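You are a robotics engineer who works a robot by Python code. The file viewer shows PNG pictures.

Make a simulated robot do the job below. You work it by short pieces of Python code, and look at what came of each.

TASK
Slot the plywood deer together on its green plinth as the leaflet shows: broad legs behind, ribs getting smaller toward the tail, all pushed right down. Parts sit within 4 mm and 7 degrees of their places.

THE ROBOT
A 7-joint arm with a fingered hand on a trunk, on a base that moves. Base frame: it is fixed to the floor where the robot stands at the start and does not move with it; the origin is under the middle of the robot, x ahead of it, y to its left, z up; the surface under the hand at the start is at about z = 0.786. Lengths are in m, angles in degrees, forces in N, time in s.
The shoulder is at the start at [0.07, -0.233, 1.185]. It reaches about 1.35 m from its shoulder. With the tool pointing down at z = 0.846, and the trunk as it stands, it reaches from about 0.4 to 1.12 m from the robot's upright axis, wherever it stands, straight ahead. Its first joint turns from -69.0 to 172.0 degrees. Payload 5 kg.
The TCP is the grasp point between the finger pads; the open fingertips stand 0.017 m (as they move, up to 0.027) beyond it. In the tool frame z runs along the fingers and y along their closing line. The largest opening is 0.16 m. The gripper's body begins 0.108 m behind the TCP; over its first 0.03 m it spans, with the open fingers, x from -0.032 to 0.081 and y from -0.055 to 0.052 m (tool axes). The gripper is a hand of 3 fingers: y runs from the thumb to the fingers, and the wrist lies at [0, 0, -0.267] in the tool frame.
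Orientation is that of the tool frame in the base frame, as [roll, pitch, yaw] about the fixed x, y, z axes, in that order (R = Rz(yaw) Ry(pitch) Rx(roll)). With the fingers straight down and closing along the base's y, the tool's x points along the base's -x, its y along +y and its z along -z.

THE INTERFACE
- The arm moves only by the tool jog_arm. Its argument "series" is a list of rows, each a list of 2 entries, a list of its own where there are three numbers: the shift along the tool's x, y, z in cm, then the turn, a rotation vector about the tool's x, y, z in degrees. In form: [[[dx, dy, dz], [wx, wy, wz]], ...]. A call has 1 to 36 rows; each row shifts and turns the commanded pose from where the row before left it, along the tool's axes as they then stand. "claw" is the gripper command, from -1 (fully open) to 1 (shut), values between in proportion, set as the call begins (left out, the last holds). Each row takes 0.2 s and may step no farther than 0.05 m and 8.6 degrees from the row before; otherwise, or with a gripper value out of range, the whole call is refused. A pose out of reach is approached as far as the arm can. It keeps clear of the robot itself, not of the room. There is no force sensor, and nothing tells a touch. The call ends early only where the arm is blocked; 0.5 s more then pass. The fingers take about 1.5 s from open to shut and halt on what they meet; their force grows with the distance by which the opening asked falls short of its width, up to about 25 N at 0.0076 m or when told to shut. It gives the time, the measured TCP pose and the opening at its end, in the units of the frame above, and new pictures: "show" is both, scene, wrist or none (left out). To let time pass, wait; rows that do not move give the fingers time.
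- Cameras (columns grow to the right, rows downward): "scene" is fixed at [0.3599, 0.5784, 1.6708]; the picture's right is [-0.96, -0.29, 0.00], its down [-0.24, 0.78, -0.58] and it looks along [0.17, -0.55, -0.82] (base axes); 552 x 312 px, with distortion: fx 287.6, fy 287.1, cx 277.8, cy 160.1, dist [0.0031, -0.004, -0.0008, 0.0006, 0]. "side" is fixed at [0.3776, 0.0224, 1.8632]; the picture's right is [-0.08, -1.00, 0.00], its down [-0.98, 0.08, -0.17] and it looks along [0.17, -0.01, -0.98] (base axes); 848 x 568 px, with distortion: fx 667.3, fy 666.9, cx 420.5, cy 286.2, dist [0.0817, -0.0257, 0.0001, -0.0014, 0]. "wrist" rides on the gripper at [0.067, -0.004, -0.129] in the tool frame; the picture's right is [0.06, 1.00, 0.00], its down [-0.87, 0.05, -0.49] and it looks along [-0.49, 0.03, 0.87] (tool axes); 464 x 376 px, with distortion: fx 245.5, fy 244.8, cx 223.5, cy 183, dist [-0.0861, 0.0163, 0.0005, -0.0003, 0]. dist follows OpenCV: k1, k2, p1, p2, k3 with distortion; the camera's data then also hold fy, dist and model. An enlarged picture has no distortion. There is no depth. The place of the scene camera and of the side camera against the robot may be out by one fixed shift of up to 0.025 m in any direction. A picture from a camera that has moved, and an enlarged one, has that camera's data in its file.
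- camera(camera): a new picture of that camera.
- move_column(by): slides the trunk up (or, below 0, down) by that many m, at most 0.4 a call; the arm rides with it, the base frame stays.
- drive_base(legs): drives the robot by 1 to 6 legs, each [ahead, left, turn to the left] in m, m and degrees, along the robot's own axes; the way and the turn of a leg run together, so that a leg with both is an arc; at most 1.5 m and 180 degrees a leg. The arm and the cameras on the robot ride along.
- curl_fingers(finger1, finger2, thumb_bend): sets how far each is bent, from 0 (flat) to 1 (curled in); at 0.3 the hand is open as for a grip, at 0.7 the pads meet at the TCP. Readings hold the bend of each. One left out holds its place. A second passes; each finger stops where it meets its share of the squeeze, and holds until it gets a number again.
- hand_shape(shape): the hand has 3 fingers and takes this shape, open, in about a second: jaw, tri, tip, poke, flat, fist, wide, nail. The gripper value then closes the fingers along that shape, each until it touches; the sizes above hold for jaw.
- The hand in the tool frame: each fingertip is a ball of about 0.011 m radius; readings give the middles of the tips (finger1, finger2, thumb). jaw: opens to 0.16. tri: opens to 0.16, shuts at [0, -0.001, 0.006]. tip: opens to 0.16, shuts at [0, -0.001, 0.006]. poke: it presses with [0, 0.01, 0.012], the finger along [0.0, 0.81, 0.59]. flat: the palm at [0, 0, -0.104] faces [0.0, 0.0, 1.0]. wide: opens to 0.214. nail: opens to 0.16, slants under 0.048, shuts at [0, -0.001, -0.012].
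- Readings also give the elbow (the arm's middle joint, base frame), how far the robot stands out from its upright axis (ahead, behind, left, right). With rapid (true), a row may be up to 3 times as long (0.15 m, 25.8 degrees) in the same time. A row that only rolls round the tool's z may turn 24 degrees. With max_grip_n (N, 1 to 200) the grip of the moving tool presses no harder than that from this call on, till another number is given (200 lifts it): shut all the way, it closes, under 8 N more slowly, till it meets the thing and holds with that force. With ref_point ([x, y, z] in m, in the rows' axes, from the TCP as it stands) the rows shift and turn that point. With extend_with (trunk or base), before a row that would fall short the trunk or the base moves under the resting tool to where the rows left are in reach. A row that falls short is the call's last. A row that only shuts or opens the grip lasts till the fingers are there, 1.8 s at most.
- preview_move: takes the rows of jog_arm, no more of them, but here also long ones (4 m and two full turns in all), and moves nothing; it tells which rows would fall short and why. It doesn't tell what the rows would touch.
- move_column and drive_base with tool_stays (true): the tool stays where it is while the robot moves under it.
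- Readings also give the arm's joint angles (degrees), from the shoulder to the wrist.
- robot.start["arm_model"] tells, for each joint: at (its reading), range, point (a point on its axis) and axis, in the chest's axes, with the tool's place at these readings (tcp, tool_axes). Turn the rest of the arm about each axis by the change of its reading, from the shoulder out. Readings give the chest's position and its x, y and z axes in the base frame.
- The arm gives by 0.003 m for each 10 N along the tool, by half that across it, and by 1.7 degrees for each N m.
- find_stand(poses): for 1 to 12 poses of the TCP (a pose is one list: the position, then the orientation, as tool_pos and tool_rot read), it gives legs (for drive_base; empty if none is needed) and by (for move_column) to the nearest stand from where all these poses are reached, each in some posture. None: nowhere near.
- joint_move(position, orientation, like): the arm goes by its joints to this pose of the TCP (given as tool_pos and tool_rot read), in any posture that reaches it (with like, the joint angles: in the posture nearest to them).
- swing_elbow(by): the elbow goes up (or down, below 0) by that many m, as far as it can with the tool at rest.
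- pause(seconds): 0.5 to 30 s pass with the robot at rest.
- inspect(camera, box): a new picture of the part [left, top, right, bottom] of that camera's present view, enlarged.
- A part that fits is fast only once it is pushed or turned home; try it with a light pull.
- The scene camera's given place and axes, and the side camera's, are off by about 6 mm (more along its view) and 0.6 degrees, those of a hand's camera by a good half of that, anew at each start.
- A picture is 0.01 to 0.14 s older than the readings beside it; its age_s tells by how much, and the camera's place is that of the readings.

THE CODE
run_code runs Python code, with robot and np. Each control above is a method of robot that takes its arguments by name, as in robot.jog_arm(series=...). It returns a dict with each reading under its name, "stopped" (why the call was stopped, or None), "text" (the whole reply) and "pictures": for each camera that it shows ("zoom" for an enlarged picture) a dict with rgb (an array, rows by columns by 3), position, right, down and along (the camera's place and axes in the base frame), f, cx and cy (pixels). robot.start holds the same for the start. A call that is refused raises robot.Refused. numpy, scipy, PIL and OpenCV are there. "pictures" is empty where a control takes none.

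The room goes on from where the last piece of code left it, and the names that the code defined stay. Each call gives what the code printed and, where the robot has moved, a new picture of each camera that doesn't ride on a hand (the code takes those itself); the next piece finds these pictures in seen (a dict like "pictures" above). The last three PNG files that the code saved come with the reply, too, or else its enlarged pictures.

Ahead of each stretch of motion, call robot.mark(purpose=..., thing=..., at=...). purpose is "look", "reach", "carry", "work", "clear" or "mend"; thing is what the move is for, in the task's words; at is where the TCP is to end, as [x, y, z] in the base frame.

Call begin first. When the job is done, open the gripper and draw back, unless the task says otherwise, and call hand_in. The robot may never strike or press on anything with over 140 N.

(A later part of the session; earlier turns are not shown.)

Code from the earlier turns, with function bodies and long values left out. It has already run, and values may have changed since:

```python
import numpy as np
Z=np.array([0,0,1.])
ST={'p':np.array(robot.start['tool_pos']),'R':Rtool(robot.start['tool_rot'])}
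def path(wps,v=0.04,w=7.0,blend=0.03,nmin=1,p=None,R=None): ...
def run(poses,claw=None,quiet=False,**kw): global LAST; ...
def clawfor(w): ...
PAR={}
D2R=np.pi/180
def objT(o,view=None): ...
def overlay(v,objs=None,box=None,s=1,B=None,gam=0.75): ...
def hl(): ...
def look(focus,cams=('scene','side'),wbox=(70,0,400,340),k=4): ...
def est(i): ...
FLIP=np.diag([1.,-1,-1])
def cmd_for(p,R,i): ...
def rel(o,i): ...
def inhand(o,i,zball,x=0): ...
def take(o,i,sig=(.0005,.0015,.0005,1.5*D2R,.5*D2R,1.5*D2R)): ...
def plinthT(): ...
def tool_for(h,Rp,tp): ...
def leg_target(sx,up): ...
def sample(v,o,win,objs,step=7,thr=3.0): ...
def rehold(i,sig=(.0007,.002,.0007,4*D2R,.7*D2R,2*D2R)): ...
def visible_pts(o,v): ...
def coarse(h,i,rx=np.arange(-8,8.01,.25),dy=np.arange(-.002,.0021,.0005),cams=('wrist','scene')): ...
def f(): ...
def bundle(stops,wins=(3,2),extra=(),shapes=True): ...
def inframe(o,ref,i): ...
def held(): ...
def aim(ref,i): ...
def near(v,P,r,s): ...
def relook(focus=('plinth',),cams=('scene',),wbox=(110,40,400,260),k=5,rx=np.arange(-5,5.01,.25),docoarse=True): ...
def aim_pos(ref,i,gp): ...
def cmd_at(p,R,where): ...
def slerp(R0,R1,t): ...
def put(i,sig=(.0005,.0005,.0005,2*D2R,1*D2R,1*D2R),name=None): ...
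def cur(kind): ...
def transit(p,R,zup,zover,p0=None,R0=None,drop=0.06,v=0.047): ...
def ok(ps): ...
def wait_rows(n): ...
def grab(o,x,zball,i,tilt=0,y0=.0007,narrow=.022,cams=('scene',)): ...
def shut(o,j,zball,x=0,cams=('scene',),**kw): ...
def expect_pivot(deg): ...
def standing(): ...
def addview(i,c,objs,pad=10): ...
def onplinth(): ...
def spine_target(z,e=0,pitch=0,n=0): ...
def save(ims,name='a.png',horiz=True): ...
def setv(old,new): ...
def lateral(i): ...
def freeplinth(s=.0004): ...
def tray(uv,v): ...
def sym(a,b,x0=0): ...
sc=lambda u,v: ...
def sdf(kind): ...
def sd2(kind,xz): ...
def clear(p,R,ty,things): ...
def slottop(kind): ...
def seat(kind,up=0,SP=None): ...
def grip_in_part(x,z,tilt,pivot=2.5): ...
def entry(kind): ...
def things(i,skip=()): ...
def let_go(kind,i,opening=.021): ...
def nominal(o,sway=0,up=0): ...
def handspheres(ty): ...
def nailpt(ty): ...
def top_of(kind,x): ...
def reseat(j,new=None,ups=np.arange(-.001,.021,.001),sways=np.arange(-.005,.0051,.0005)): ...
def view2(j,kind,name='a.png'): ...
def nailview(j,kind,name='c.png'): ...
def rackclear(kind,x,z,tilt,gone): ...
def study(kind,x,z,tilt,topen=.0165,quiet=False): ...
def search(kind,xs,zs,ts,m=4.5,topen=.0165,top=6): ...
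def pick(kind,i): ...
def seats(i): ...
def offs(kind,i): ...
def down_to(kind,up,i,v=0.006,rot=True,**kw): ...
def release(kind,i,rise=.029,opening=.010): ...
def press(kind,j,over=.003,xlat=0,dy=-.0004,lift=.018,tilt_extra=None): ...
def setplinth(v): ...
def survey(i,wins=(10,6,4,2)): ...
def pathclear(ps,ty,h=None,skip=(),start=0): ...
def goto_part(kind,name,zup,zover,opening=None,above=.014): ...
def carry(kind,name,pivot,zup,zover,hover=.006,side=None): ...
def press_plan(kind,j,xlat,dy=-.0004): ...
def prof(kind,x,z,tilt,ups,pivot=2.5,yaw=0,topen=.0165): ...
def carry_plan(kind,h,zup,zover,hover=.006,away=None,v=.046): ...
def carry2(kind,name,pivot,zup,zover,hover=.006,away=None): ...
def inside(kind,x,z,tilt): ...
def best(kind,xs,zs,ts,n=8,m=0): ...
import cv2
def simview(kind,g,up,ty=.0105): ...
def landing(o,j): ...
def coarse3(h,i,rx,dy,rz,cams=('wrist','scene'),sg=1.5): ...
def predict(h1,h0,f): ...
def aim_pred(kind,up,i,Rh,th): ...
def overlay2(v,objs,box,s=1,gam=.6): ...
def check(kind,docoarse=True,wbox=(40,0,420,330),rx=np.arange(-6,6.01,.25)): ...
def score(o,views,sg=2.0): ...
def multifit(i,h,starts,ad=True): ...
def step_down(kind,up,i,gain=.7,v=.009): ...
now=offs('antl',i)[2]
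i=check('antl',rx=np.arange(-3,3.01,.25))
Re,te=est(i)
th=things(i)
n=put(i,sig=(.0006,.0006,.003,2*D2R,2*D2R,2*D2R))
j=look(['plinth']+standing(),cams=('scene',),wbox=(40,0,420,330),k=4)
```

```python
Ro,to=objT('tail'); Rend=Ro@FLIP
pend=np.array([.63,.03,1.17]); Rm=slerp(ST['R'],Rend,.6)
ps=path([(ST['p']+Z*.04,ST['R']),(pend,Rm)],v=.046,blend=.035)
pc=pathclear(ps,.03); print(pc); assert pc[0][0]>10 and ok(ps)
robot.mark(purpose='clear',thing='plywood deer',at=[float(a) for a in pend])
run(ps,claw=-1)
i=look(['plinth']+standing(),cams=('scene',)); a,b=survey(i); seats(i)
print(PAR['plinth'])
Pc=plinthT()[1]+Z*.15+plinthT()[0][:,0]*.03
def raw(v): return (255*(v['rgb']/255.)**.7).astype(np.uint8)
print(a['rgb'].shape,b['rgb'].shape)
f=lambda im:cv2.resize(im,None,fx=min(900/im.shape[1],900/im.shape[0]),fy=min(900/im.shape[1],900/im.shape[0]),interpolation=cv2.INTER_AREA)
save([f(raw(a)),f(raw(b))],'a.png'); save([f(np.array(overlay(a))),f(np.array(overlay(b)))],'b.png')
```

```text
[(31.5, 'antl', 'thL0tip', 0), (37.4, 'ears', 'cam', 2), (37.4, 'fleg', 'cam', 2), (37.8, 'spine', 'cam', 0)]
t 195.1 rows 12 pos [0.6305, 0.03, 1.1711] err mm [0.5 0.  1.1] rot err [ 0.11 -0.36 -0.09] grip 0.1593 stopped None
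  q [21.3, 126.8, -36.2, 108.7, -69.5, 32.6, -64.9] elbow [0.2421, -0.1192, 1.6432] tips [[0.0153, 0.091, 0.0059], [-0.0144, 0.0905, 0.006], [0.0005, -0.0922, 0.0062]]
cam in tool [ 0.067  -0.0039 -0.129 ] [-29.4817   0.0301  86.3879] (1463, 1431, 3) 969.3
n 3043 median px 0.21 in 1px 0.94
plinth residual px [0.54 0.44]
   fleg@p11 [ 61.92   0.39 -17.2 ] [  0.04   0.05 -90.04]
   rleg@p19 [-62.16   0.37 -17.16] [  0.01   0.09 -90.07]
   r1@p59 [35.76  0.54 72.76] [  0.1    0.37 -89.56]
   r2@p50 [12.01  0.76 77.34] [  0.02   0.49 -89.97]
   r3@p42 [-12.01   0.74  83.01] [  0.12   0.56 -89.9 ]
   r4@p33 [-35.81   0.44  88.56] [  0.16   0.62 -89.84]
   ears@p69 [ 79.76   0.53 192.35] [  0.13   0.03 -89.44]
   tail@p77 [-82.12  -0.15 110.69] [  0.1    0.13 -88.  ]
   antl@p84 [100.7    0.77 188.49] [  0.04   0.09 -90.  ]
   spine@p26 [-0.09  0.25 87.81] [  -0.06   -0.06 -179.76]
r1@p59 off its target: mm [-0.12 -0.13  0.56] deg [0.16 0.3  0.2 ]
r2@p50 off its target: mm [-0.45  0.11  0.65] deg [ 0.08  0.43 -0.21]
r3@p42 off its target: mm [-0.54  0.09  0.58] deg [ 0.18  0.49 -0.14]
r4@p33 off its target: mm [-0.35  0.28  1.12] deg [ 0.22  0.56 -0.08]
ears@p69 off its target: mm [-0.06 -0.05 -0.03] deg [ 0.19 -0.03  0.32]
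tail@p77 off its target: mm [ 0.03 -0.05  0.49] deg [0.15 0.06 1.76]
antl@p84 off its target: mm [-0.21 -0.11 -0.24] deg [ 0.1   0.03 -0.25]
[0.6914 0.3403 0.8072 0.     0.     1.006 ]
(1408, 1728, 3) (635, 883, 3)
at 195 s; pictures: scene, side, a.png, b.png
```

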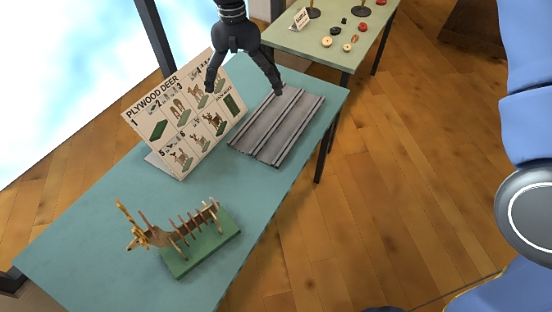

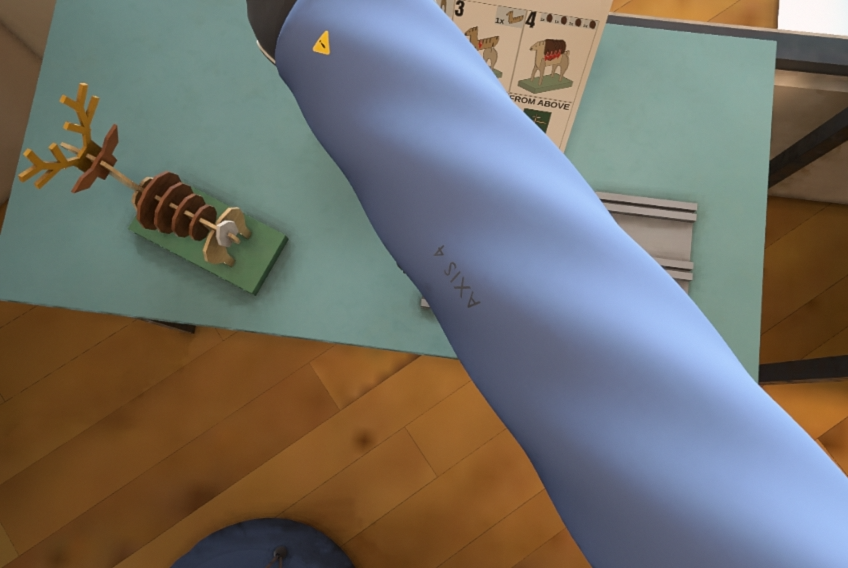

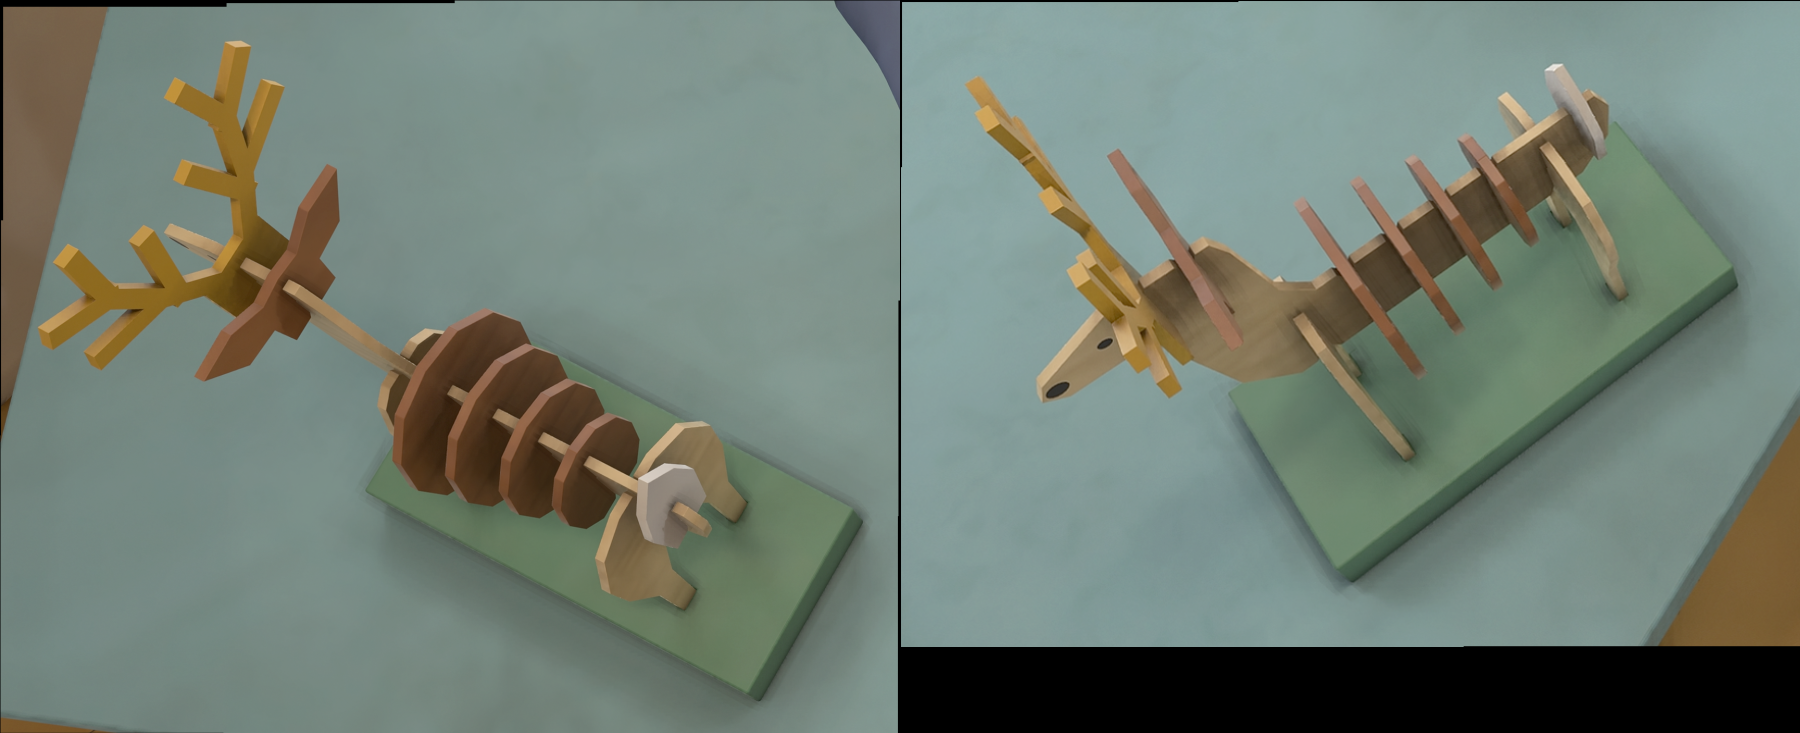

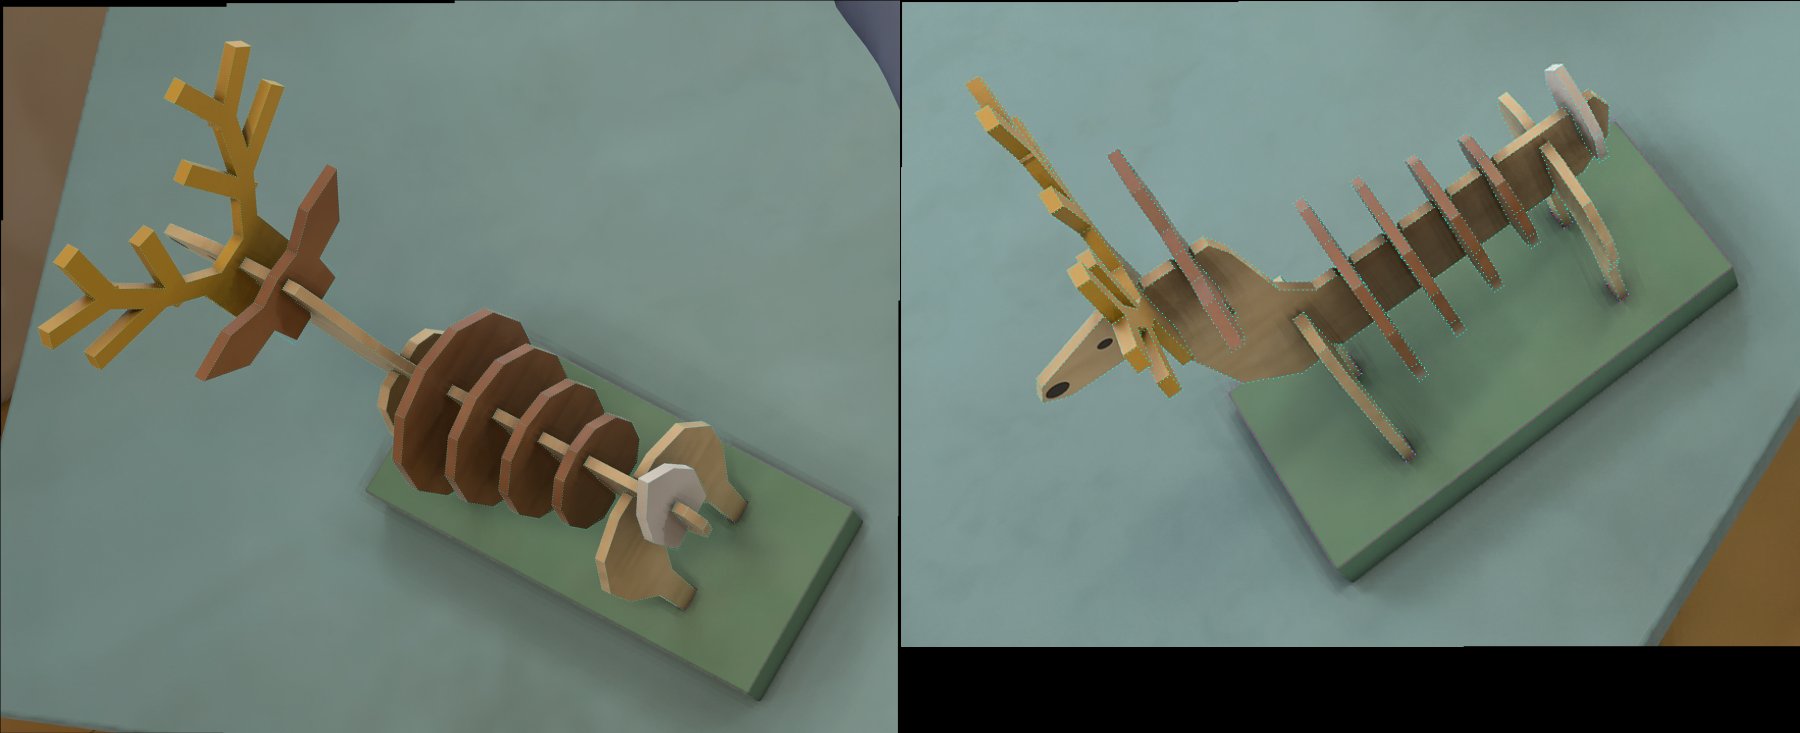

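```python
r=robot.inspect(camera='scene',box=[160,85,252,137]); z1=r['pictures']['zoom']['rgb']
r=robot.inspect(camera='scene',box=[140,120,232,185]); z2=r['pictures']['zoom']['rgb']
r=robot.inspect(camera='side',box=[440,0,600,180]); z3=r['pictures']['zoom']['rgb']
up=lambda im:cv2.resize(im,None,fx=1.6,fy=1.6,interpolation=cv2.INTER_CUBIC)
save([up(z1),up(z2)],'a.png'); save([z3],'b.png')
```

```text
at 195 s; pictures: a.png, b.png
```

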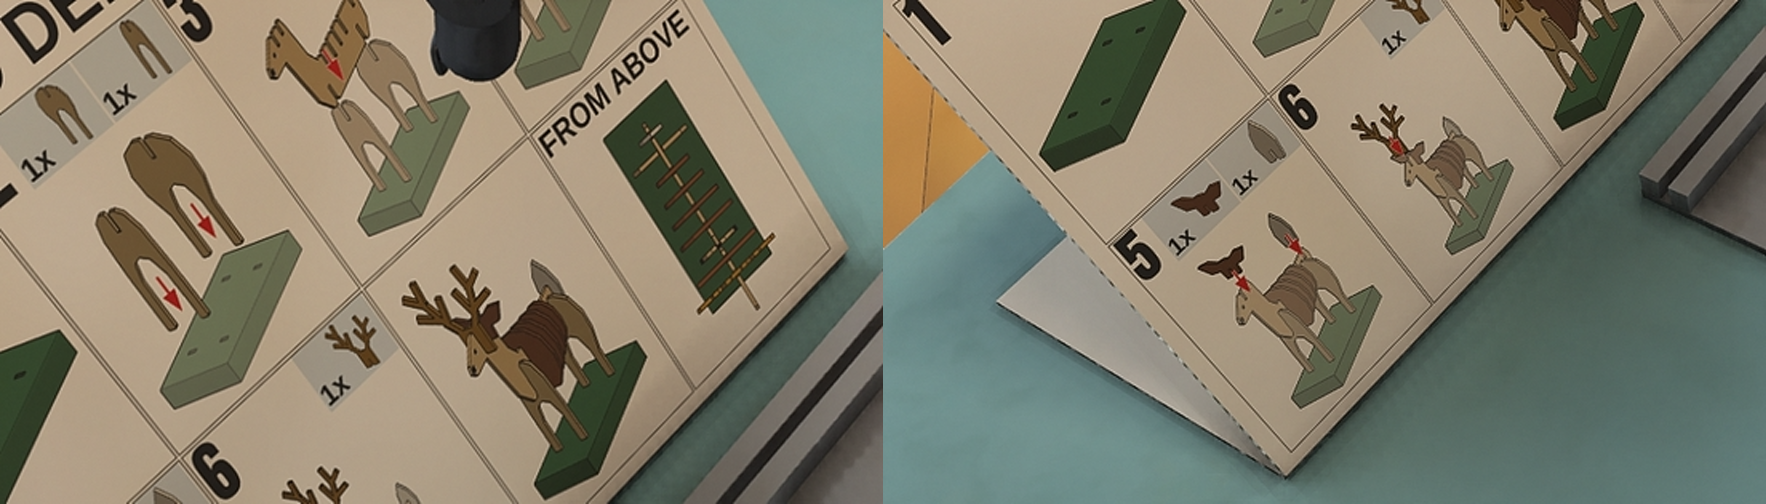

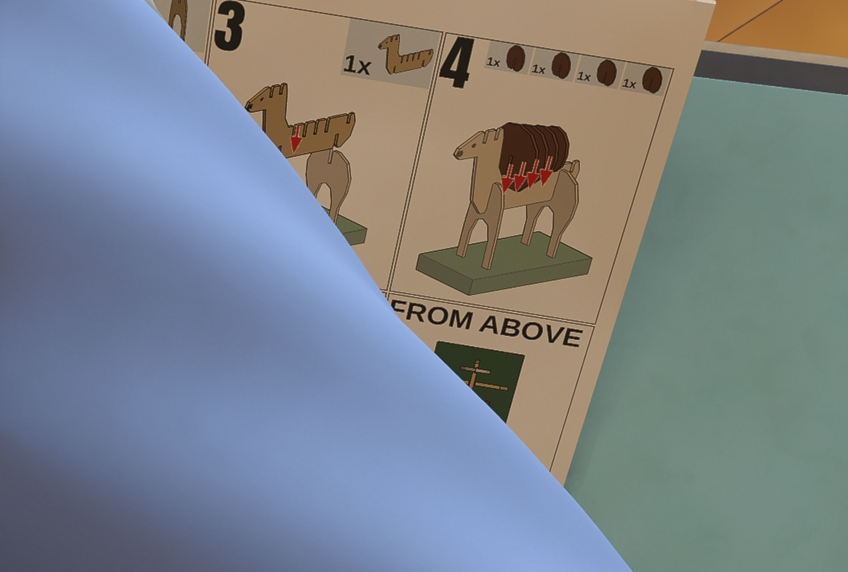

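Request:
hand_in()

```text
Handed in.
```

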